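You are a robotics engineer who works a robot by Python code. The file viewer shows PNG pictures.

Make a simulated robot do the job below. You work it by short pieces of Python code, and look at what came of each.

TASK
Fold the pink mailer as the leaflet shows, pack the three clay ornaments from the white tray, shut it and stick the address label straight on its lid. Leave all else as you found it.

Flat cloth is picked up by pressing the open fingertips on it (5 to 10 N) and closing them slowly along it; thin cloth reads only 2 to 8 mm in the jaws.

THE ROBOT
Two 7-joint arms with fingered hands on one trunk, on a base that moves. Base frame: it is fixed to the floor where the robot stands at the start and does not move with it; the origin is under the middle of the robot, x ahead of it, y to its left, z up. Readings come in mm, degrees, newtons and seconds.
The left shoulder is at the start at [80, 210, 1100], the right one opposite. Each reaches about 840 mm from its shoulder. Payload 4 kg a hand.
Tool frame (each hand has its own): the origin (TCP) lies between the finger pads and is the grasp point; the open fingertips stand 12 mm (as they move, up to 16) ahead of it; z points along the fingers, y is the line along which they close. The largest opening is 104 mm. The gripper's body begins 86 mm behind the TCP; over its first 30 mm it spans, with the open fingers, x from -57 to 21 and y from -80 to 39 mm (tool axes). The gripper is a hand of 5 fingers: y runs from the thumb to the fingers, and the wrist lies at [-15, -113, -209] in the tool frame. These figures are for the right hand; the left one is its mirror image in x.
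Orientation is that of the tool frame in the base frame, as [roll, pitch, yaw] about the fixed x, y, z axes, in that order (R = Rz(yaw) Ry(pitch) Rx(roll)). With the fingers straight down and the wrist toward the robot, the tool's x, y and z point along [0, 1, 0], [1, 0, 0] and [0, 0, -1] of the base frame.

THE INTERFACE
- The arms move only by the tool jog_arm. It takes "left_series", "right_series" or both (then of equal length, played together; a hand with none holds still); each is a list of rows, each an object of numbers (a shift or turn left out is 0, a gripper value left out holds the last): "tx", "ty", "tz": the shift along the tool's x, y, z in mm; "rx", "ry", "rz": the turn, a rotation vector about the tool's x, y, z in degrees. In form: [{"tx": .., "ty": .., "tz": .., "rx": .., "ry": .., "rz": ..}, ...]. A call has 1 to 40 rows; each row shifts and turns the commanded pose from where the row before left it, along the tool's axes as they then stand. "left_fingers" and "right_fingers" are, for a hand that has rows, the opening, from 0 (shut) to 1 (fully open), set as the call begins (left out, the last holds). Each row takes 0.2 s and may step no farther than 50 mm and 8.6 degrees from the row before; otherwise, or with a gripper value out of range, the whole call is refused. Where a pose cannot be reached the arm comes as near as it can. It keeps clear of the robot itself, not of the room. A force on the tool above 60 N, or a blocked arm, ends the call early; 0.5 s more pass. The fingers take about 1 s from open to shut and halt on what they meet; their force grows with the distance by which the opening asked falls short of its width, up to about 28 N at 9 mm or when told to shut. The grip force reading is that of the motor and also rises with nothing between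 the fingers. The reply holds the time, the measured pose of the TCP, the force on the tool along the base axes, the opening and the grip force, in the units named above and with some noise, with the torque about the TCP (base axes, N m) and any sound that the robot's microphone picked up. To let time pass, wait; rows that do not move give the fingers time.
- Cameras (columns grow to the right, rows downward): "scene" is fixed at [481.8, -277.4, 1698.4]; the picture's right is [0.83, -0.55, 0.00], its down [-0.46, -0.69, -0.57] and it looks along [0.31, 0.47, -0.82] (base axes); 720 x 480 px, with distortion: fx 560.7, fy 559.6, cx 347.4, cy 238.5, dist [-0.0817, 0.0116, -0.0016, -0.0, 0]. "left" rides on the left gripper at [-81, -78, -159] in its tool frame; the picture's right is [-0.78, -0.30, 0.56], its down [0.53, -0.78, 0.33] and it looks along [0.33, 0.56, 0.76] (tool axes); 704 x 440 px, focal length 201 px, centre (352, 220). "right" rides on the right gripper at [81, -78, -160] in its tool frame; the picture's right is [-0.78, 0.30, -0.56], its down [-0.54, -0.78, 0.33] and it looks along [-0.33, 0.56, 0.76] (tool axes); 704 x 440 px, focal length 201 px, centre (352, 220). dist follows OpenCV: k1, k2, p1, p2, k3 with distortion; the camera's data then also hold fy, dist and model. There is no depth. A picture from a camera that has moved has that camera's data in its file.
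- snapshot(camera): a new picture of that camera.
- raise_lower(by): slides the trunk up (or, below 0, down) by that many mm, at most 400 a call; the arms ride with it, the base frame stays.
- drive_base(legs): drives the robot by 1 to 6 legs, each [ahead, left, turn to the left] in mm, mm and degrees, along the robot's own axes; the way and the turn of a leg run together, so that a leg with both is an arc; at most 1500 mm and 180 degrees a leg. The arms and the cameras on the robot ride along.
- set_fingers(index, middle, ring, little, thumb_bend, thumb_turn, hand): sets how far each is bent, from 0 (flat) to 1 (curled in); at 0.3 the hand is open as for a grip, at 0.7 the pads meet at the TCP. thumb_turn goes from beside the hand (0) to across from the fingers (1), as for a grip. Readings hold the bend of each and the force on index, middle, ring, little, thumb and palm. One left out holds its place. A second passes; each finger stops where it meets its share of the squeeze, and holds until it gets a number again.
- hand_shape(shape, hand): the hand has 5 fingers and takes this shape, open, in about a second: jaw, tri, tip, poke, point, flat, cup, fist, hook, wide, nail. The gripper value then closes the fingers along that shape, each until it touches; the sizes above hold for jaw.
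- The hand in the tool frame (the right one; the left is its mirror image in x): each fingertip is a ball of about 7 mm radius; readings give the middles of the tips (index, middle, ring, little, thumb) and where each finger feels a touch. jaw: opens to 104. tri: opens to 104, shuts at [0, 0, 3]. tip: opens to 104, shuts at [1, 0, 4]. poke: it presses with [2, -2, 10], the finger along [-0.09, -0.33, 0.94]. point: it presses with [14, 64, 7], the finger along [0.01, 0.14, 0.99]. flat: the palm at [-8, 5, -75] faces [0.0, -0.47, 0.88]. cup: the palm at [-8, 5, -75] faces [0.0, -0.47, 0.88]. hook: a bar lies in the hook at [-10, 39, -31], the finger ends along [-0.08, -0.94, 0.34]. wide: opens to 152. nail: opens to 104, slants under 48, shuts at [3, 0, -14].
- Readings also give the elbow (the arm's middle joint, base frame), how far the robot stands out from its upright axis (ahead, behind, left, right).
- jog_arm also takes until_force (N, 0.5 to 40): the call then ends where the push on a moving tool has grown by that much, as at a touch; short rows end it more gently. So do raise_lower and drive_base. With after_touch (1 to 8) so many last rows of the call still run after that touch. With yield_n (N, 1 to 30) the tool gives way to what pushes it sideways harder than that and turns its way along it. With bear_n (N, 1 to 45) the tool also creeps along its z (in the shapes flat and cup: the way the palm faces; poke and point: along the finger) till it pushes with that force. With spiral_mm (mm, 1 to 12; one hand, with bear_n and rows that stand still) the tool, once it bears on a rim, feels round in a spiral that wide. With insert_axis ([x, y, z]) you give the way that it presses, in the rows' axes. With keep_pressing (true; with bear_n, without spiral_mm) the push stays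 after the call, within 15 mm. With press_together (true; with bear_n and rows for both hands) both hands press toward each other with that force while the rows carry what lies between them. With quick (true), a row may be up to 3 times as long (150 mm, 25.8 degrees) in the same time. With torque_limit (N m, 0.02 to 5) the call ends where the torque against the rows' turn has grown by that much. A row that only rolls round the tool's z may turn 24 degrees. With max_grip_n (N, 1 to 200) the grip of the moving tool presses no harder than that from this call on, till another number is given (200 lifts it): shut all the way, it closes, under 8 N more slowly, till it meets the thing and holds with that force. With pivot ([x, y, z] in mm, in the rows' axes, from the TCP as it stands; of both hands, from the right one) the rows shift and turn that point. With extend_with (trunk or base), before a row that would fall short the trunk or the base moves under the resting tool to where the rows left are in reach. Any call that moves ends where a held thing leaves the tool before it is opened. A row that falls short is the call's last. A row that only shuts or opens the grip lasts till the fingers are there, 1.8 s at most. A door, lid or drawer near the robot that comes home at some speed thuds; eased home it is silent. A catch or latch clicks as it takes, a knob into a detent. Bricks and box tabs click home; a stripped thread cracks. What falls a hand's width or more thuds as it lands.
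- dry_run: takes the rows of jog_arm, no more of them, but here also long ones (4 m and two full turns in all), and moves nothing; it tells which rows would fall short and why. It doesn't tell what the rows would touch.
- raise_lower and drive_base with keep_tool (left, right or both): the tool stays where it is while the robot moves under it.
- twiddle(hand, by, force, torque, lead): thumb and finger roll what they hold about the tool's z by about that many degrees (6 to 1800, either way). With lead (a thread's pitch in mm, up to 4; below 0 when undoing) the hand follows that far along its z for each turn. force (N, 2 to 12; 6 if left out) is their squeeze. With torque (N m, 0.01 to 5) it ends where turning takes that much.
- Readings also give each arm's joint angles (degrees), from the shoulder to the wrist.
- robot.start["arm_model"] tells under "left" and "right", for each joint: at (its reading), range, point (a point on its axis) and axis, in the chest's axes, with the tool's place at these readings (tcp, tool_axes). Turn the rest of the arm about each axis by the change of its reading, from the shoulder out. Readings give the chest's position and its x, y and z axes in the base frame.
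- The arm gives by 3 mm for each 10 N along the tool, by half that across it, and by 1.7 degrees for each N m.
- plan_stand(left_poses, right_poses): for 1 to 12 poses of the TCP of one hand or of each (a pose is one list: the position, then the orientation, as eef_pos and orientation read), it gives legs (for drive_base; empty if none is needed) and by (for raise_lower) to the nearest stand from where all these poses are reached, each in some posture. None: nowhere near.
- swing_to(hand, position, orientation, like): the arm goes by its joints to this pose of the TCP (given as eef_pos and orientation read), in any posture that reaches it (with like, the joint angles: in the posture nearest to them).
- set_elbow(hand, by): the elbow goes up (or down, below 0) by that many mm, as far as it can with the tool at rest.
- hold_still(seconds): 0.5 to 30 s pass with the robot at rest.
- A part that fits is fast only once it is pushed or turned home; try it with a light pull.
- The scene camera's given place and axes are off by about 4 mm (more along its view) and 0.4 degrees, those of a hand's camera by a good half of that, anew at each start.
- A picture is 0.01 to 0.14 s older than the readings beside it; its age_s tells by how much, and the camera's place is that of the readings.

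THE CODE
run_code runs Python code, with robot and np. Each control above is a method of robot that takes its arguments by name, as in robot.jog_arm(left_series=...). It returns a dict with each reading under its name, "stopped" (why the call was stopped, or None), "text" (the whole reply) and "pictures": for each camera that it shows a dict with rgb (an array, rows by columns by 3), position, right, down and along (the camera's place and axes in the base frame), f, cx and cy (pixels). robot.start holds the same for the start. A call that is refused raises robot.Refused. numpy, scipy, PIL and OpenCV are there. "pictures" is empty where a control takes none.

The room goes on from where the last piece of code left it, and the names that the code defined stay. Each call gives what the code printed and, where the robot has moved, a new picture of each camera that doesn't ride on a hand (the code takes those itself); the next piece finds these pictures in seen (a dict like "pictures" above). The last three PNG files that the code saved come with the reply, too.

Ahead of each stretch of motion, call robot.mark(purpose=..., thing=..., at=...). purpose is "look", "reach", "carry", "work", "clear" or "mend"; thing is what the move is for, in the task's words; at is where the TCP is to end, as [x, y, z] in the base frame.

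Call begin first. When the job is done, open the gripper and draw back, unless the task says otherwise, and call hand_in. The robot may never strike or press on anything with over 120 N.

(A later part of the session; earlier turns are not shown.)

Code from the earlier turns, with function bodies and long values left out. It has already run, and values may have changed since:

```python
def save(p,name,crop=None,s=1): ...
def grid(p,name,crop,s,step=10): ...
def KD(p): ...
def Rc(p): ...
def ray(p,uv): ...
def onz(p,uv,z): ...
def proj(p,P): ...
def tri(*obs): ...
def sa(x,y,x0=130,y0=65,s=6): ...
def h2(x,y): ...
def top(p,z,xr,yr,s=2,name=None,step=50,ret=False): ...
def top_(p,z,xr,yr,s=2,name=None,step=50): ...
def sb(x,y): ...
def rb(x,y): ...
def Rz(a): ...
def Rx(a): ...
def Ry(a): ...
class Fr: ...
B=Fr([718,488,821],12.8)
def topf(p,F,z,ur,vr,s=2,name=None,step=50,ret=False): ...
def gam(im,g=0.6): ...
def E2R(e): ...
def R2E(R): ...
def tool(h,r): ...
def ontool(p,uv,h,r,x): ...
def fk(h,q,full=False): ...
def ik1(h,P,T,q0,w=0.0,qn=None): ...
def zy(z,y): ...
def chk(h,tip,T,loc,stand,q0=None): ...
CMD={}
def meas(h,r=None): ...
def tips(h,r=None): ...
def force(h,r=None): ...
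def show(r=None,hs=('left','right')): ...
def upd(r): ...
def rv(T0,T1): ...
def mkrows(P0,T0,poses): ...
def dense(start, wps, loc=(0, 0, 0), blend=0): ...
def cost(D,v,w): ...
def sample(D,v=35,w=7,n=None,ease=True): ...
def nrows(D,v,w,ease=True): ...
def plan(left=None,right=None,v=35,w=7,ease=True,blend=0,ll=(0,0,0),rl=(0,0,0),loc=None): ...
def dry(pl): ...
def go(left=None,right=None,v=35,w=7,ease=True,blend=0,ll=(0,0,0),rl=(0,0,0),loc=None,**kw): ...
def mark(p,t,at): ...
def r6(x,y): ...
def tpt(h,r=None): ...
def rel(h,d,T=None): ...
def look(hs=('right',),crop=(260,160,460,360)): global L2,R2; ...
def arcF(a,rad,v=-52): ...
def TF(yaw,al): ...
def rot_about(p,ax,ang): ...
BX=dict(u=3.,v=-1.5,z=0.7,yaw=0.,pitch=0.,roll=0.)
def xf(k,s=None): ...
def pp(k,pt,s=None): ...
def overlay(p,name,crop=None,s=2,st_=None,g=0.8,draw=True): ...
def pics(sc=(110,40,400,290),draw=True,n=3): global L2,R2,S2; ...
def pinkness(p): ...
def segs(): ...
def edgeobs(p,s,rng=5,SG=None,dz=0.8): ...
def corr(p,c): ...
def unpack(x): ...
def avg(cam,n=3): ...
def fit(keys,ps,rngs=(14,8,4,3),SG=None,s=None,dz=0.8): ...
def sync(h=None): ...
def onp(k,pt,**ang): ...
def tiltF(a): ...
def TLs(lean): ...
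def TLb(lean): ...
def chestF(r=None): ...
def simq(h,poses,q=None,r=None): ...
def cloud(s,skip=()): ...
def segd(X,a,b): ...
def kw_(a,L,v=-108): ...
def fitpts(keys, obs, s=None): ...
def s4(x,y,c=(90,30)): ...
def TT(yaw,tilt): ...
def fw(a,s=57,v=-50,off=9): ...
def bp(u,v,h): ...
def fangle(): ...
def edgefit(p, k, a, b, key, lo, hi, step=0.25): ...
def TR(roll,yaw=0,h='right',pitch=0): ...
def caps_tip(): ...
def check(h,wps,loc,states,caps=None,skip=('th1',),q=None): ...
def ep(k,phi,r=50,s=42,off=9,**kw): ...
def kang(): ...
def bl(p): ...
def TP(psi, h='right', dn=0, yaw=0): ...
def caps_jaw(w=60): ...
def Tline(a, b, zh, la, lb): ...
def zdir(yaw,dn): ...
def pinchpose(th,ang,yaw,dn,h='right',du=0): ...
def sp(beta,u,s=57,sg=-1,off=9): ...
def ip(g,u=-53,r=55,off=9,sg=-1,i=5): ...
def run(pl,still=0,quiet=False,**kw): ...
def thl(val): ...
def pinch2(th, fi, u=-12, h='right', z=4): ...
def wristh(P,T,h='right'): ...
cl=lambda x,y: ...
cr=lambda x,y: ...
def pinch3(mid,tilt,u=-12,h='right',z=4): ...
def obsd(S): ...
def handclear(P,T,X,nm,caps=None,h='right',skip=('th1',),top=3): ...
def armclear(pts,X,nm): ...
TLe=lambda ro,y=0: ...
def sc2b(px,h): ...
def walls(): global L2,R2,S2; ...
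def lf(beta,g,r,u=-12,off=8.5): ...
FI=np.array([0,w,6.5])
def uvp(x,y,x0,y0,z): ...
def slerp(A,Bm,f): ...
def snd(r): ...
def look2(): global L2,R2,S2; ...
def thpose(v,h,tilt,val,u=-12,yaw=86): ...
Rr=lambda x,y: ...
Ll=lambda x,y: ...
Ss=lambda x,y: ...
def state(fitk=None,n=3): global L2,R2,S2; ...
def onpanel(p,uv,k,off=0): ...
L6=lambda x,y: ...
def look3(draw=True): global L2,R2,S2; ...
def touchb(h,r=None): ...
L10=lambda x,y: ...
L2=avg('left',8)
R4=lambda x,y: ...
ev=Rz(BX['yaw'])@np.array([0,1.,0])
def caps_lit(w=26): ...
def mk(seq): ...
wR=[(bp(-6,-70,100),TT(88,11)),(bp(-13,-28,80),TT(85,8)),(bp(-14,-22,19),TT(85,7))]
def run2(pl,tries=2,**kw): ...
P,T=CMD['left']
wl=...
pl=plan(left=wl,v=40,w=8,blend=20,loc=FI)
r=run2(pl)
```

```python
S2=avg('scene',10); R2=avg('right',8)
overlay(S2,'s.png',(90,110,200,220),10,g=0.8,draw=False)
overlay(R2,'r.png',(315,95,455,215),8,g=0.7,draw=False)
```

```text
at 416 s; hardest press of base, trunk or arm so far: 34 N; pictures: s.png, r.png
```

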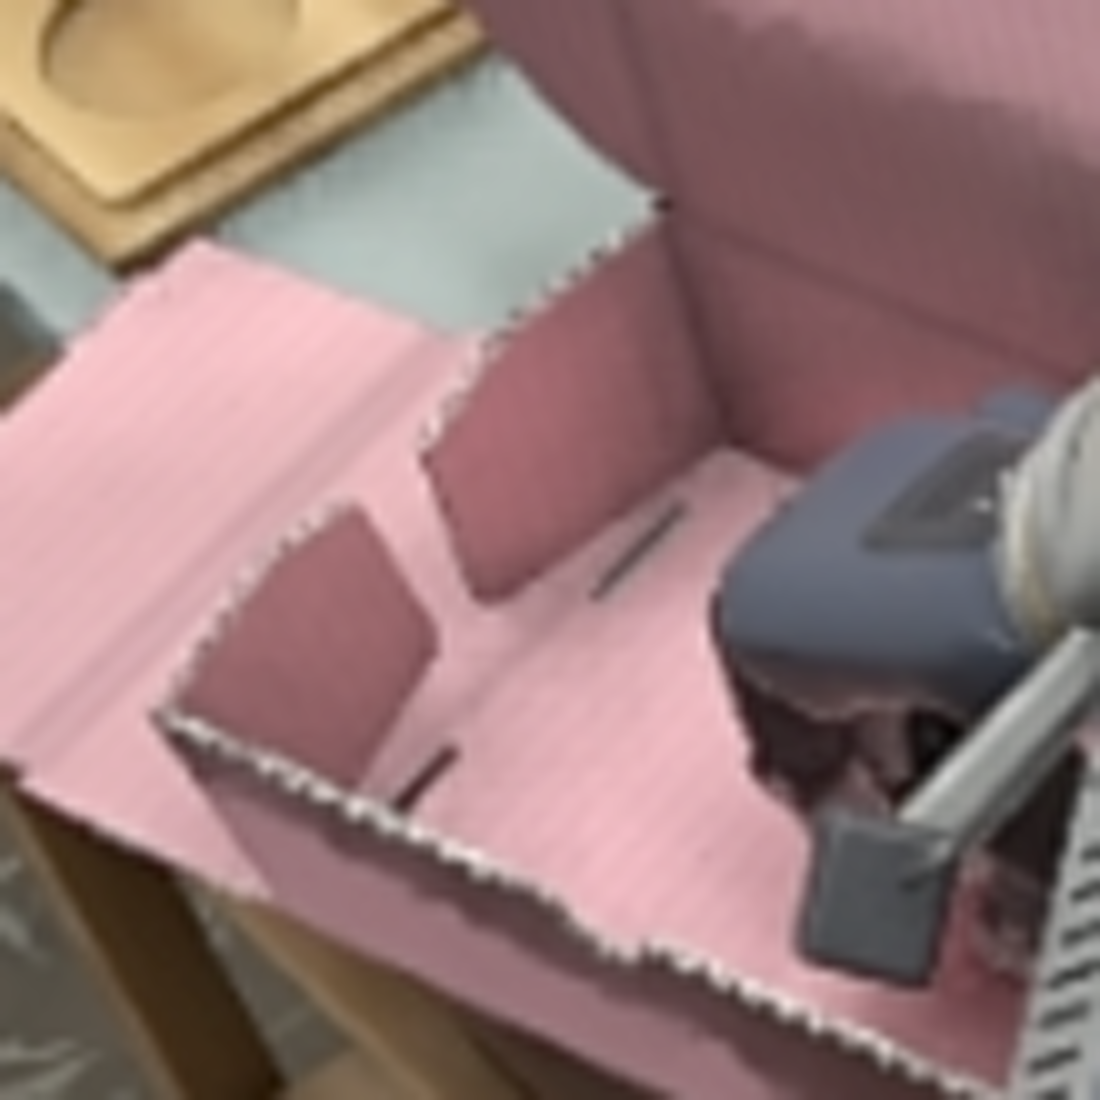

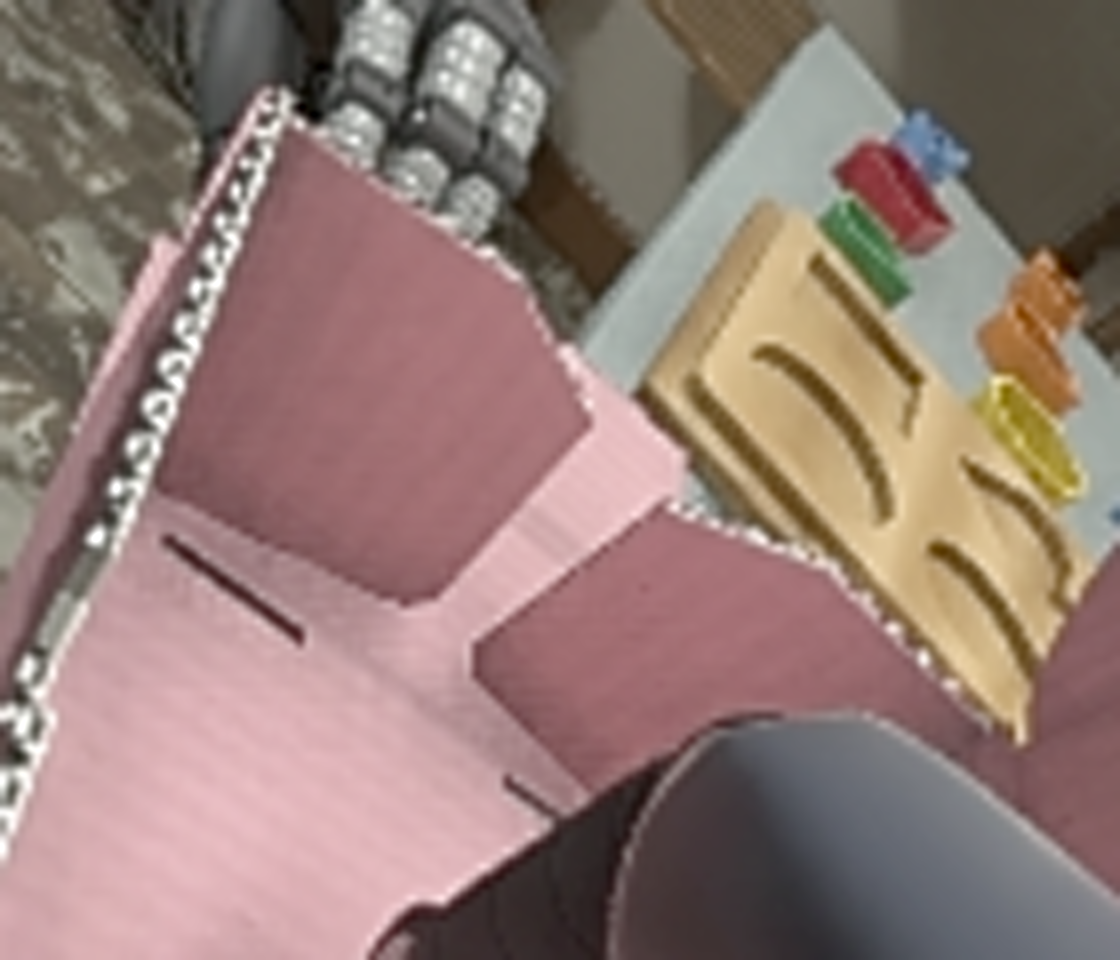

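```python
S10=lambda x,y:uvp(x,y,90,110,10); R8=lambda x,y:uvp(x,y,315,95,8); S4=lambda x,y:uvp(x,y,10,40,4)
obs=[(S2,S10(200,238),'iL',[(66,256,0)]),(S2,S10(160,716),'F',[(-140.5,110,0)]),(S2,S10(272,900),'floor',[(-72,111,0)]),(S2,S10(725,445),'floor',[(70,110,1)]),(S2,S4(443,150),'wL',[(252,162,0)]),(S2,S4(235,535),'iL',[(-66,256,0)]),(S2,S4(1012,370),'wR',[(252,-162,0)]),
(R2,R8(275,92),'F',[(-140.5,110,0)]),(R2,R8(685,460),'iL',[(66,256,0)]),
(S2,S10(355,505),'eFL',[(-122,177.5,0)]),(R2,R8(592,420),'eFL',[(-122,177.5,0)]),(S2,S10(422,458),'eKL',[(122,177.5,0)]),(R2,R8(668,502),'eKL',[(122,177.5,0)])]
BX.update(eKL=75,eFL=77)
fitpts(['u','v','yaw','F','K','oL','eFL','eKL'],obs)
ev=Rz(BX['yaw'])@np.array([0,1.,0]); eu=Rz(BX['yaw'])@np.array([1.,0,0])
print(bl(pp('eKL',(76,176,0))),bl(pp('eFL',(-76,176,0))))
for xy in [(165,540),(303,638)]: print(bl(B.l(onz(R2,R8(*xy),823.5))))
for xy in [(683,505),(597,598),(455,750)]: print(bl(B.l(onz(S2,S10(*xy),823.5))))
```

```text
fitpts {'u': -110.5, 'v': 35.1, 'yaw': 15.9, 'F': 84.4, 'K': 86.7, 'oL': 0.7, 'eFL': 80.1, 'eKL': 80.9} res [ 0.4 -0.3 -0.5 -1.1  1.6  0.4  0.3  0.   1.1 -0.1 -0.1 -0.6 -0.8 -0.6 -0.2 -0.4 -1.1 -0.4  0.5 -1.  -0.9 -0.1  0.4 -1.2 -1.8 -0.1]
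[  6.7 120.5   9.1] [ -7.2 121.4  11.7]
[-51.  106.5   2.5]
[-22.  106.7   2.5]
[ 51.3 107.1   2.5]
[ 21.9 106.5   2.5]
[-24.9 106.    2.5]
at 416 s; hardest press of base, trunk or arm so far: 34 N; pictures: none, as the robot has not moved
```

```python
FI=np.array([0,28.,4.])
seq1=[(-1.2,0,59,77,-35,-79),(8,0,58,77,-35,-80),(20,0,56,77,-35,-81),(33,0,52,76,-34,-82),(45,0,48,74,-32,-83),(58,0,43,71,-29,-84),(70,0,38,68,-26,-85),(80,0,35,65,-23,-86),(89,0,33,62,-20,-87)]
w1,s1=mk(seq1)
w1=[(bp(-35,264,-12),TT(-78,77))]+w1
pl=plan(left=w1,v=16,w=5,blend=6,loc=FI); dry(pl); print(len(pl['left']))
mark('work','pink mailer: raise the left side wall',w1[-1][0]-w1[-1][1]@FI)
r=run2(pl); snd(r); show(r)
print(bl(tips('left')),touchb('left'))
BX.update(oL=89,eFL=90,eKL=90)
pics(sc=(40,40,340,280),n=3)
```

```text
every row is in reach
left fingertips at the last pose, as now bent (base frame): [[522.0, 595.0, 931.0], [536.0, 603.0, 931.0], [549.0, 615.0, 932.0], [519.0, 671.0, 919.0], [513.0, 620.0, 883.0]]
15
t 419.7 stopped: None | base [123.4, 329.2, 13.0] chest z 1097.4
  TEXT ['left_touch: [[-7.2, 26.6, 11.1], -, -, -, -]', 'right_still pressing with: 18', 'right_touch: [-, -, -, -, [3.0, -14.0, 11.8]]', "left joints allow a turn about the tool's z of: [110.0, -220.0]", 'hardest press of base, trunk or arm so far: 34 N']
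  left P [-167.5  164.8   88.4] cmd-P [-1.4 -0.7 -1. ] dang 0.5 F [-0.1  0.   1.1] w 38.2 ff [1.1, 0.0, 0.0, 0.0, 0.0, 0.0] 
     q [68.4, 25.9, -46.9, 85.5, 118.2, -89.7, -76.9] idx [-166.9  148.9  110.2] thumb [-170.4  174.5   63.4]
t 419.7 stopped: None | base [123.4, 329.2, 13.0] chest z 1097.4
  TEXT ['left_touch: [[-7.2, 26.6, 11.1], -, -, -, -]', 'right_still pressing with: 18', 'right_touch: [-, -, -, -, [3.0, -14.0, 11.8]]', "left joints allow a turn about the tool's z of: [110.0, -220.0]", 'hardest press of base, trunk or arm so far: 34 N']
  left P [-167.5  164.8   88.4] cmd-P [-1.4 -0.7 -1. ] dang 0.5 F [-0.1  0.   1.1] w 38.2 ff [1.1, 0.0, 0.0, 0.0, 0.0, 0.0] 
     q [68.4, 25.9, -46.9, 85.5, 118.2, -89.7, -76.9] idx [-166.9  148.9  110.2] thumb [-170.4  174.5   63.4]
  right P [-116.8   10.1   15.3] cmd-P [ 0.7  1.3 -6.5] dang 0.2 F [-0.4 -3.  17.3] w 7.8 ff [0.0, 0.1, 0.0, 0.0, 17.1, 0.1] 
     q [8.3, 53.7, -40.8, 69.1, 74.3, -91.1, -60.5] idx [-124.8   20.2   12.8] thumb [-114.6   -0.5   11.3]
[[-23.1 124.9 110.2]
 [ -8.1 126.6 108.6]
 [  9.4 128.6 112.1]
 [ 10.6 191.9  98.9]
 [-19.4 150.5  63.4]] [array([-25.5, 117.8, 106.7]), None, None, None, None]
at 420 s; hardest press of base, trunk or arm so far: 34 N; pictures: scene, s.png, l.png, r.png
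```

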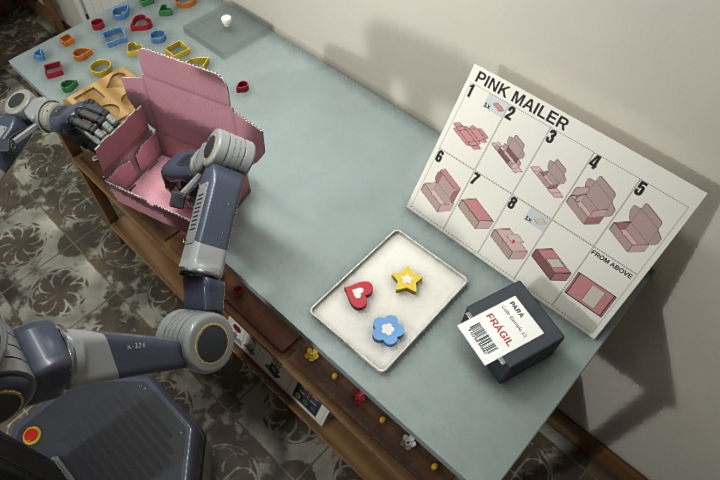

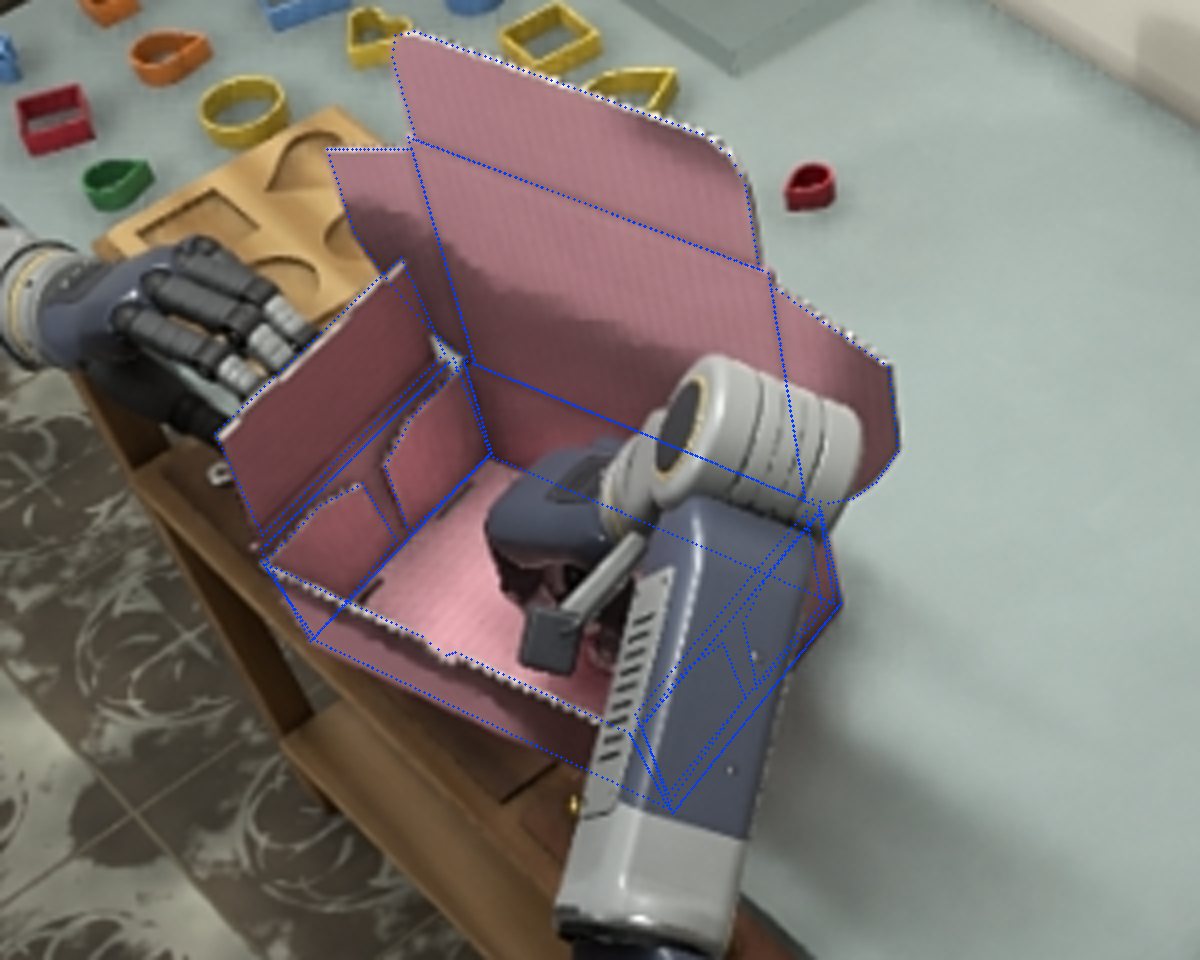

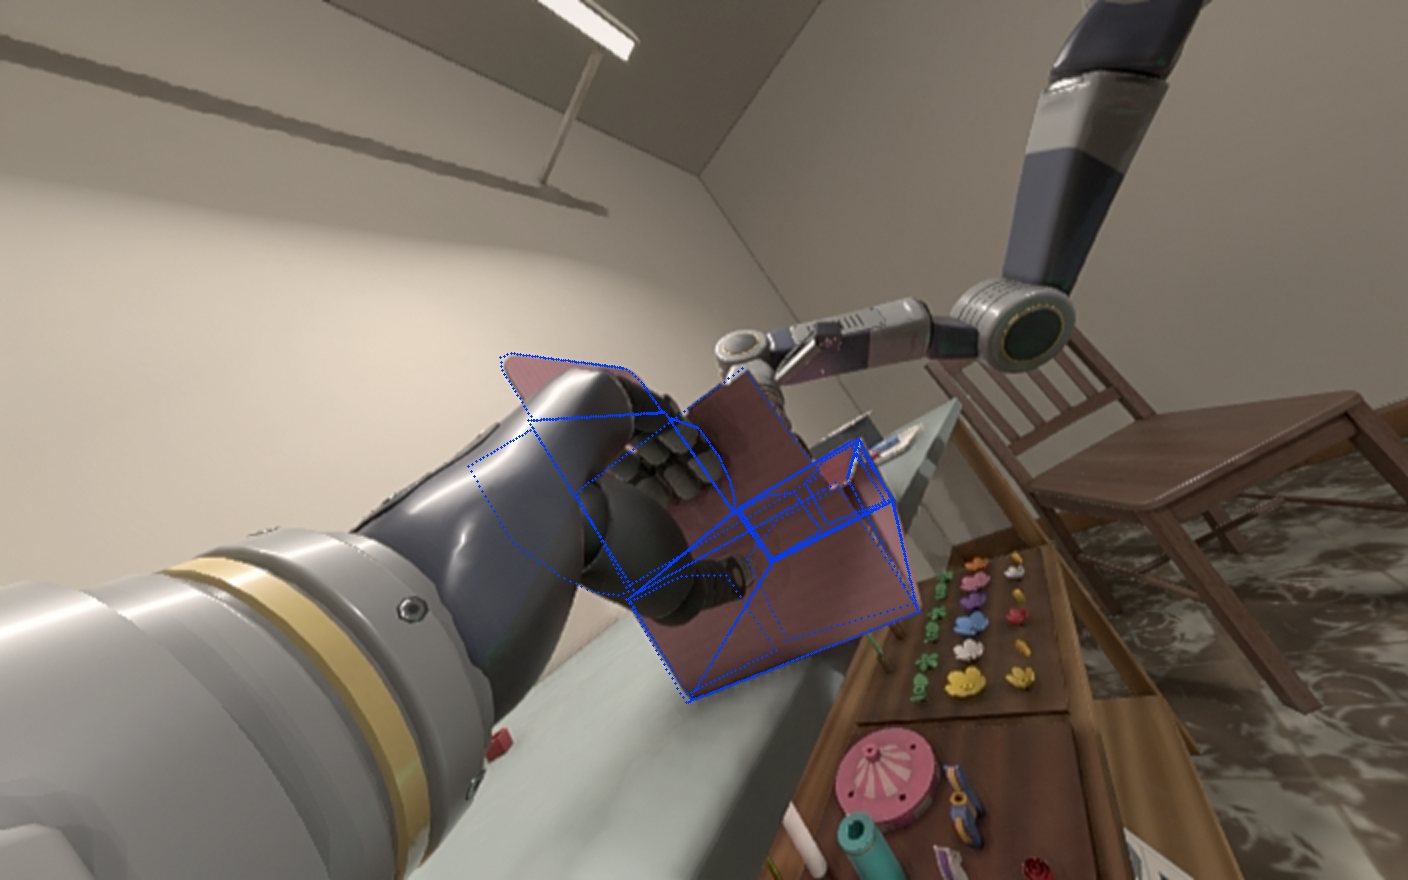

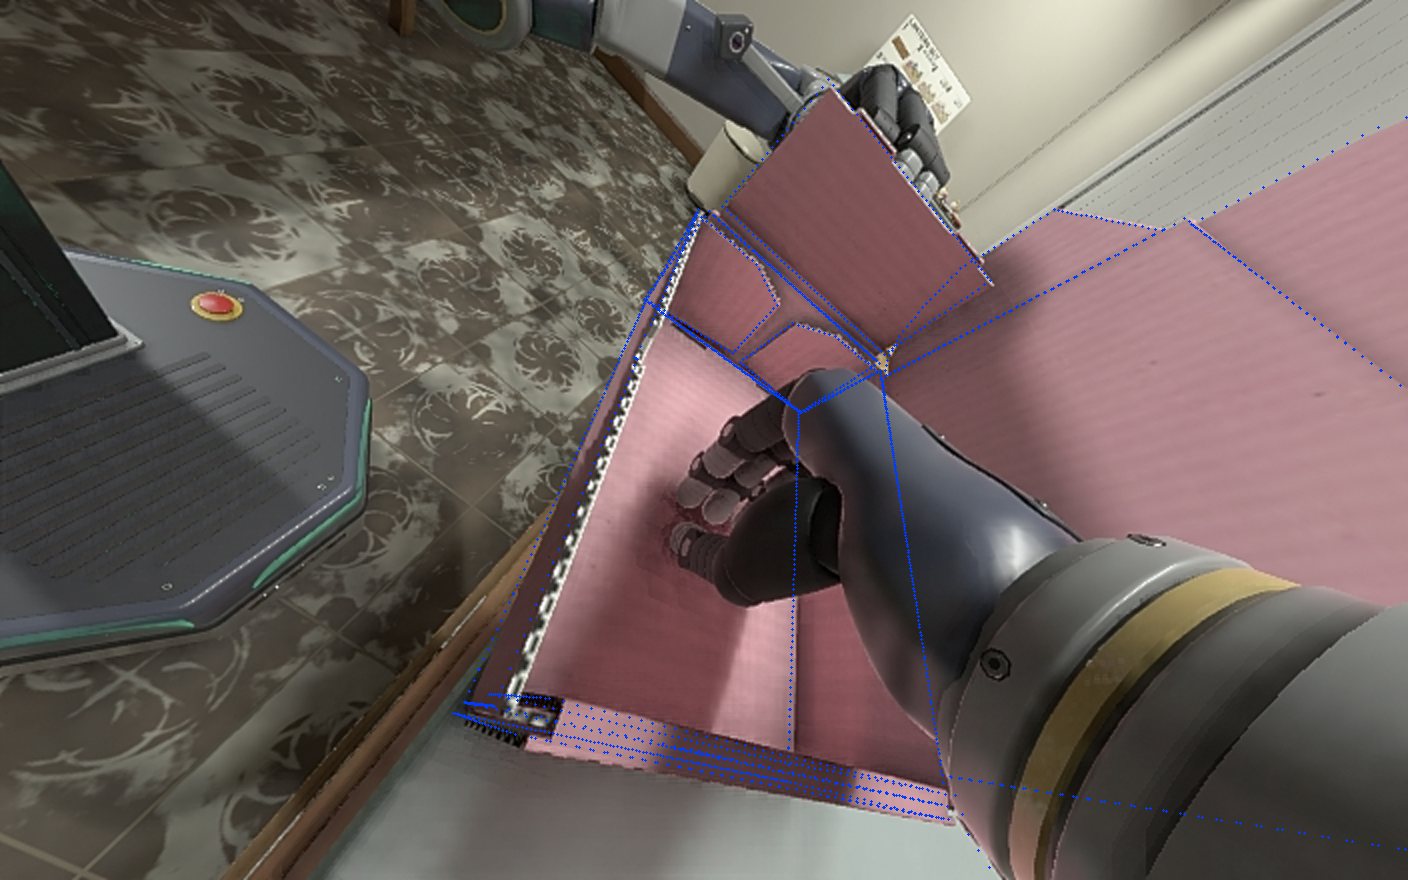

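```python
seq2=[(91.5,5,32,61,-19,-87),(91.5,20,30,58,-16,-88),(91.5,45,28,52,-13,-89),(91,70,27,45,-10,-90),(91,88,27,38,-8,-90)]
w2,s2=mk(seq2)
print([ (bl(p+T@(np.array([0,-26.8,2.8])-FI)).round(0)) for p,T in w2])
pl=plan(left=w2,v=5,w=3,blend=4,loc=FI); print(len(pl['left']))
mark('work','pink mailer: roll the left inner wall over',w2[-1][0]-w2[-1][1]@FI)
r=run2(pl,until_force=13); snd(r); show(r)
print(bl(tips('left')),touchb('left'))
BX.update(oL=91,rL=85,iL=0)
def lookL(draw=True,n=4):
    global R2,L2,S2
    R2=avg('right',n); L2=avg('left',n); S2=avg('scene',n)
    overlay(R2,'r.png',(315,70,475,220),7,draw=draw,g=0.7)
    overlay(L2,'l.png',(270,150,490,370),5,draw=draw,g=0.7)
    overlay(S2,'s.png',(80,90,210,220),8,draw=draw,g=0.8)
lookL()
```

```text
[array([-20., 143.,  63.]), array([-17., 136.,  62.]), array([-14., 127.,  58.]), array([-10., 122.,  52.]), array([ -8., 122.,  47.])]
12
t 422.7 stopped: None | base [123.4, 329.1, 13.0] chest z 1097.0
  TEXT ['left_touch: [-, [11.2, 23.3, 11.0], -, -, -]', 'right_still pressing with: 18', 'right_touch: [-, -, -, -, [4.4, -14.0, 12.4]]', "left joints allow a turn about the tool's z of: [130.0, -200.0]", 'hardest press of base, trunk or arm so far: 34 N']
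  left P [-145.6  133.    67.4] cmd-P [-0.8 -1.  -1.5] dang 0.3 F [-1.8  0.4  3.3] w 39.0 ff [0.0, 2.9, 0.0, 0.1, 0.1, 0.1] 
     q [61.9, 38.3, -53.7, 90.6, 103.4, -83.1, -65.2] idx [-144.9  108.    80. ] thumb [-150.4  151.7   48.7]
t 422.7 stopped: None | base [123.4, 329.1, 13.0] chest z 1097.0
  TEXT ['left_touch: [-, [11.2, 23.3, 11.0], -, -, -]', 'right_still pressing with: 18', 'right_touch: [-, -, -, -, [4.4, -14.0, 12.4]]', "left joints allow a turn about the tool's z of: [130.0, -200.0]", 'hardest press of base, trunk or arm so far: 34 N']
  left P [-145.6  133.    67.4] cmd-P [-0.8 -1.  -1.5] dang 0.3 F [-1.8  0.4  3.3] w 39.0 ff [0.0, 2.9, 0.0, 0.1, 0.1, 0.1] 
     q [61.9, 38.3, -53.7, 90.6, 103.4, -83.1, -65.2] idx [-144.9  108.    80. ] thumb [-150.4  151.7   48.7]
  right P [-116.3    9.7   15.9] cmd-P [ 0.3  1.7 -7.1] dang 0.1 F [ 0.6 -4.5 17.7] w 5.2 ff [0.0, 0.1, 0.0, 0.0, 17.5, 0.0] 
     q [8.3, 53.7, -40.8, 68.9, 74.3, -91.0, -60.7] idx [-124.3   19.8   13.4] thumb [-114.6    0.5   11.5]
[[-13.2  79.6  80. ]
 [  3.5  82.5  80.1]
 [ 21.   82.1  83.8]
 [ 25.2 145.3  97.5]
 [ -6.5 123.1  48.7]] [None, array([ 4.1, 78.6, 73.2]), None, None, None]
at 423 s; hardest press of base, trunk or arm so far: 34 N; pictures: scene, r.png, l.png, s.png
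```

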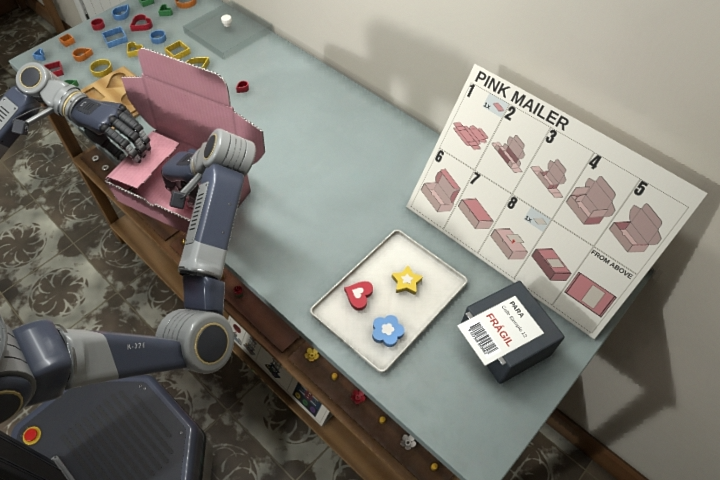

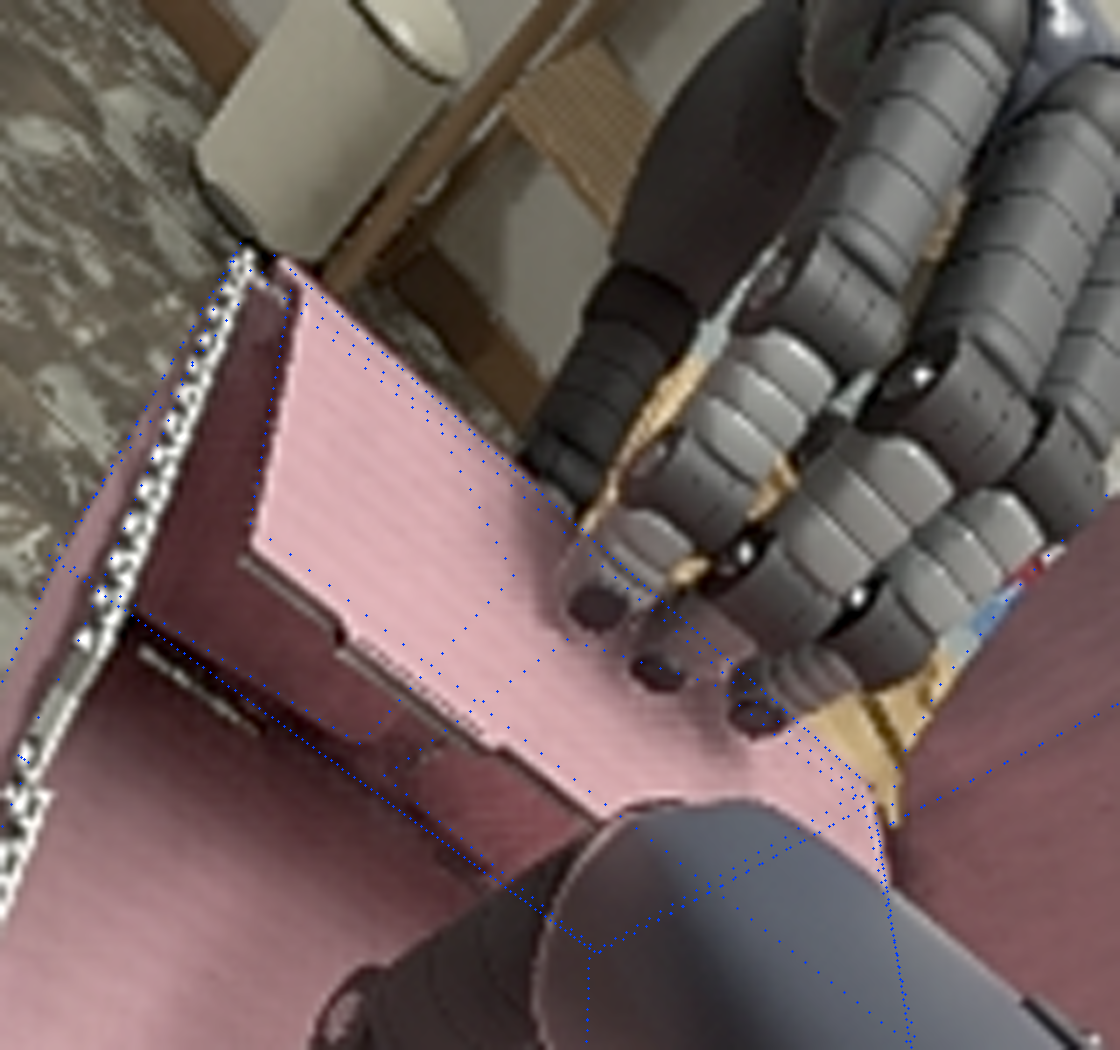

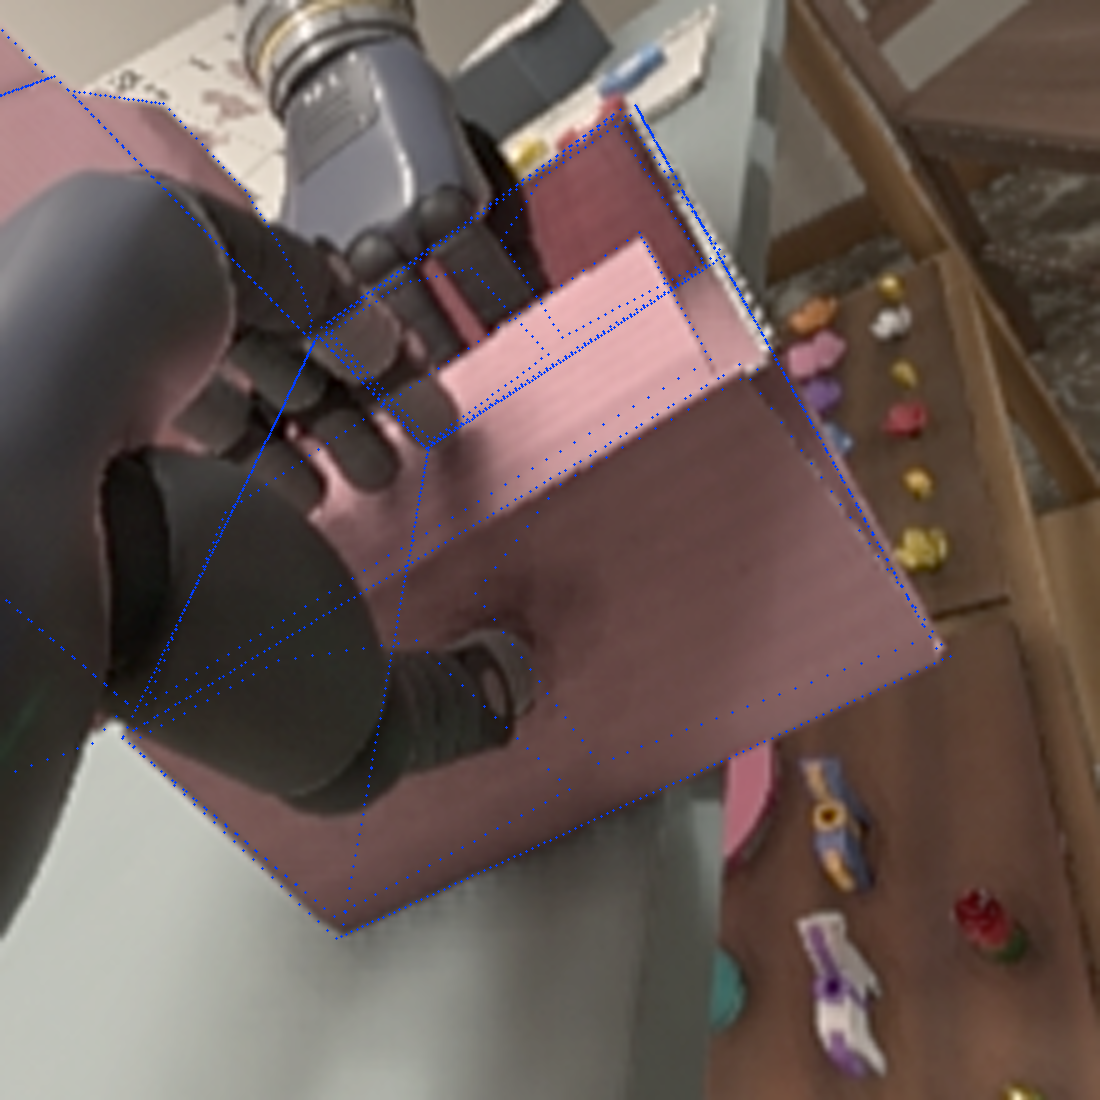

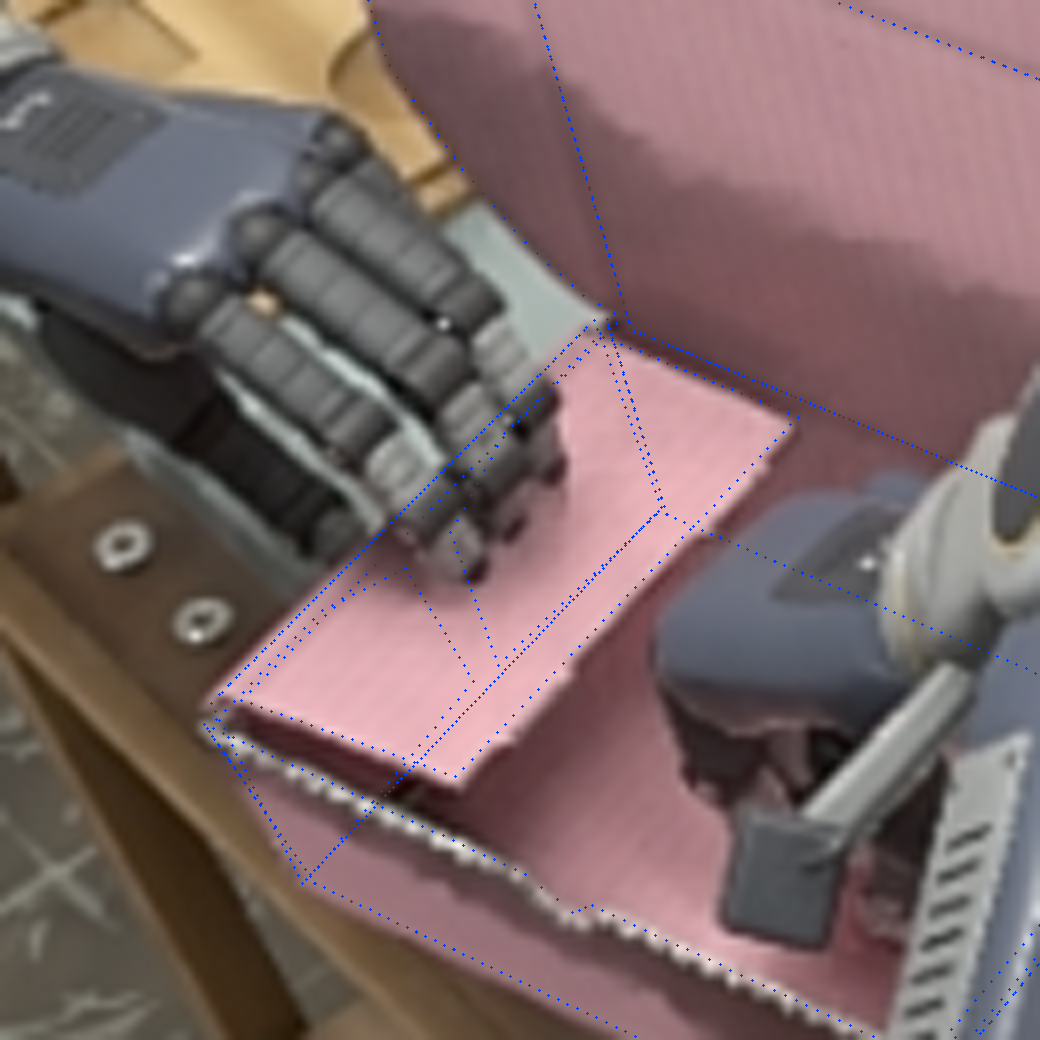

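```python
THl=np.array([0.3,-26.8,2.8])
def lth(v,h,tilt,u=-5): 
    T=TT(-90,tilt); return (bp(u,v,h)+T@(FI-THl),T)
w3=[lth(121.0,45,33,-7),lth(120.8,41,26,-6),lth(120.8,38,19,-4),lth(120.8,35,14,-3)]
for p,T in w3:
    q=bl(p); d=np.array([106.5-q[1],71.5-q[2]]); L=np.linalg.norm(d)
    print(q.round(1),'r %.0f slope %.0f'%(np.sqrt(L*L-8.5**2),np.degrees(np.arctan2(d[1],d[0])+np.arcsin(8.5/L))),'TCP',bl(p-T@FI).round(1))
check('left',w3,FI,[dict(K=91,rL=90,iL=g) for g in (15,30,40,45)],caps=caps_lit(27),skip=());
pl=plan(left=w3,v=4,w=3,blend=3,loc=FI); print(len(pl['left']))
r=run2(pl,until_force=16); snd(r); show(r)
print(bl(tips('left')),touchb('left'))
BX.update(oL=90,rL=90,iL=40)
lookL()
```

```text
[-7.3 74.4 73.8] r 31 slope 11 TCP [ -7.3 100.   61.9]
[-6.3 71.  63.9] r 35 slope 26 TCP [-6.3 97.9 55.3]
[-4.3 68.6 54.7] r 41 slope 36 TCP [-4.3 96.4 49.4]
[-3.3 67.3 47.1] r 45 slope 43 TCP [-3.3 95.5 44.2]
[-138.  105.   74.] [ 61.  41. -55.  91. 100. -82. -62.] e0 | th1-oL -1 ix1-iL 0 mi1-iL 0 | wr-wL 51, wr-mould 76
[-136.  102.   64.] [ 59.  44. -57.  93.  96. -82. -57.] e0 | th1-oL 0 ix1-iL 2 mi1-iL 2 | wr-wL 40, wh-wL 78
[-133.  100.   55.] [ 57.  48. -59.  93.  92. -82. -53.] e0 | th1-oL 0 ix1-iL 2 mi1-iL 2 | wr-wL 27, wh-wL 62
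[-132.   99.   47.] [ 55.  51. -60.  94.  89. -83. -49.] e0 | th1-oL 0 mi1-iL 1 ix1-iL 1 | wr-wL 19, wh-wL 51
9
t 425.0 stopped: None | base [123.4, 329.1, 13.0] chest z 1097.1
  TEXT ['left_touch: [-, [10.8, 22.9, 9.4], -, -, -]', 'right_still pressing with: 18', 'right_touch: [-, -, -, -, [4.6, -13.8, 12.3]]', "left joints allow a turn about the tool's z of: [140.0, -190.0]", 'hardest press of base, trunk or arm so far: 34 N']
  left P [-138.8  125.8   45. ] cmd-P [-1.   0.2 -0.8] dang 0.4 F [ 0.  -0.3  3.5] w 41.0 ff [0.3, 2.5, 0.0, 0.1, 0.2, 0.0] 
     q [55.1, 51.2, -60.6, 93.9, 89.2, -82.7, -49.3] idx [-137.3   97.9   46.8] thumb [-145.5  152.    35.4]
t 425.0 stopped: None | base [123.4, 329.1, 13.0] chest z 1097.1
  TEXT ['left_touch: [-, [10.8, 22.9, 9.4], -, -, -]', 'right_still pressing with: 18', 'right_touch: [-, -, -, -, [4.6, -13.8, 12.3]]', "left joints allow a turn about the tool's z of: [140.0, -190.0]", 'hardest press of base, trunk or arm so far: 34 N']
  left P [-138.8  125.8   45. ] cmd-P [-1.   0.2 -0.8] dang 0.4 F [ 0.  -0.3  3.5] w 41.0 ff [0.3, 2.5, 0.0, 0.1, 0.2, 0.0] 
     q [55.1, 51.2, -60.6, 93.9, 89.2, -82.7, -49.3] idx [-137.3   97.9   46.8] thumb [-145.5  152.    35.4]
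  right P [-116.5   10.    15.3] cmd-P [ 0.5  1.4 -6.5] dang 0.1 F [ 0.1 -1.9 16.5] w 7.5 ff [0.0, 0.1, 0.0, 0.0, 17.2, 0.1] 
     q [8.4, 53.6, -40.8, 69.1, 74.3, -91.0, -60.7] idx [-124.5   20.1   12.8] thumb [-115.    -0.    11.1]
[[ -8.6  67.8  46.8]
 [  8.6  69.   48. ]
 [ 25.6  68.6  51.3]
 [ 29.8 120.8  89.3]
 [ -1.6 122.   35.4]] [None, array([ 8.3, 70.4, 41.6]), None, None, None]
at 425 s; hardest press of base, trunk or arm so far: 34 N; pictures: scene, r.png, l.png, s.png
```

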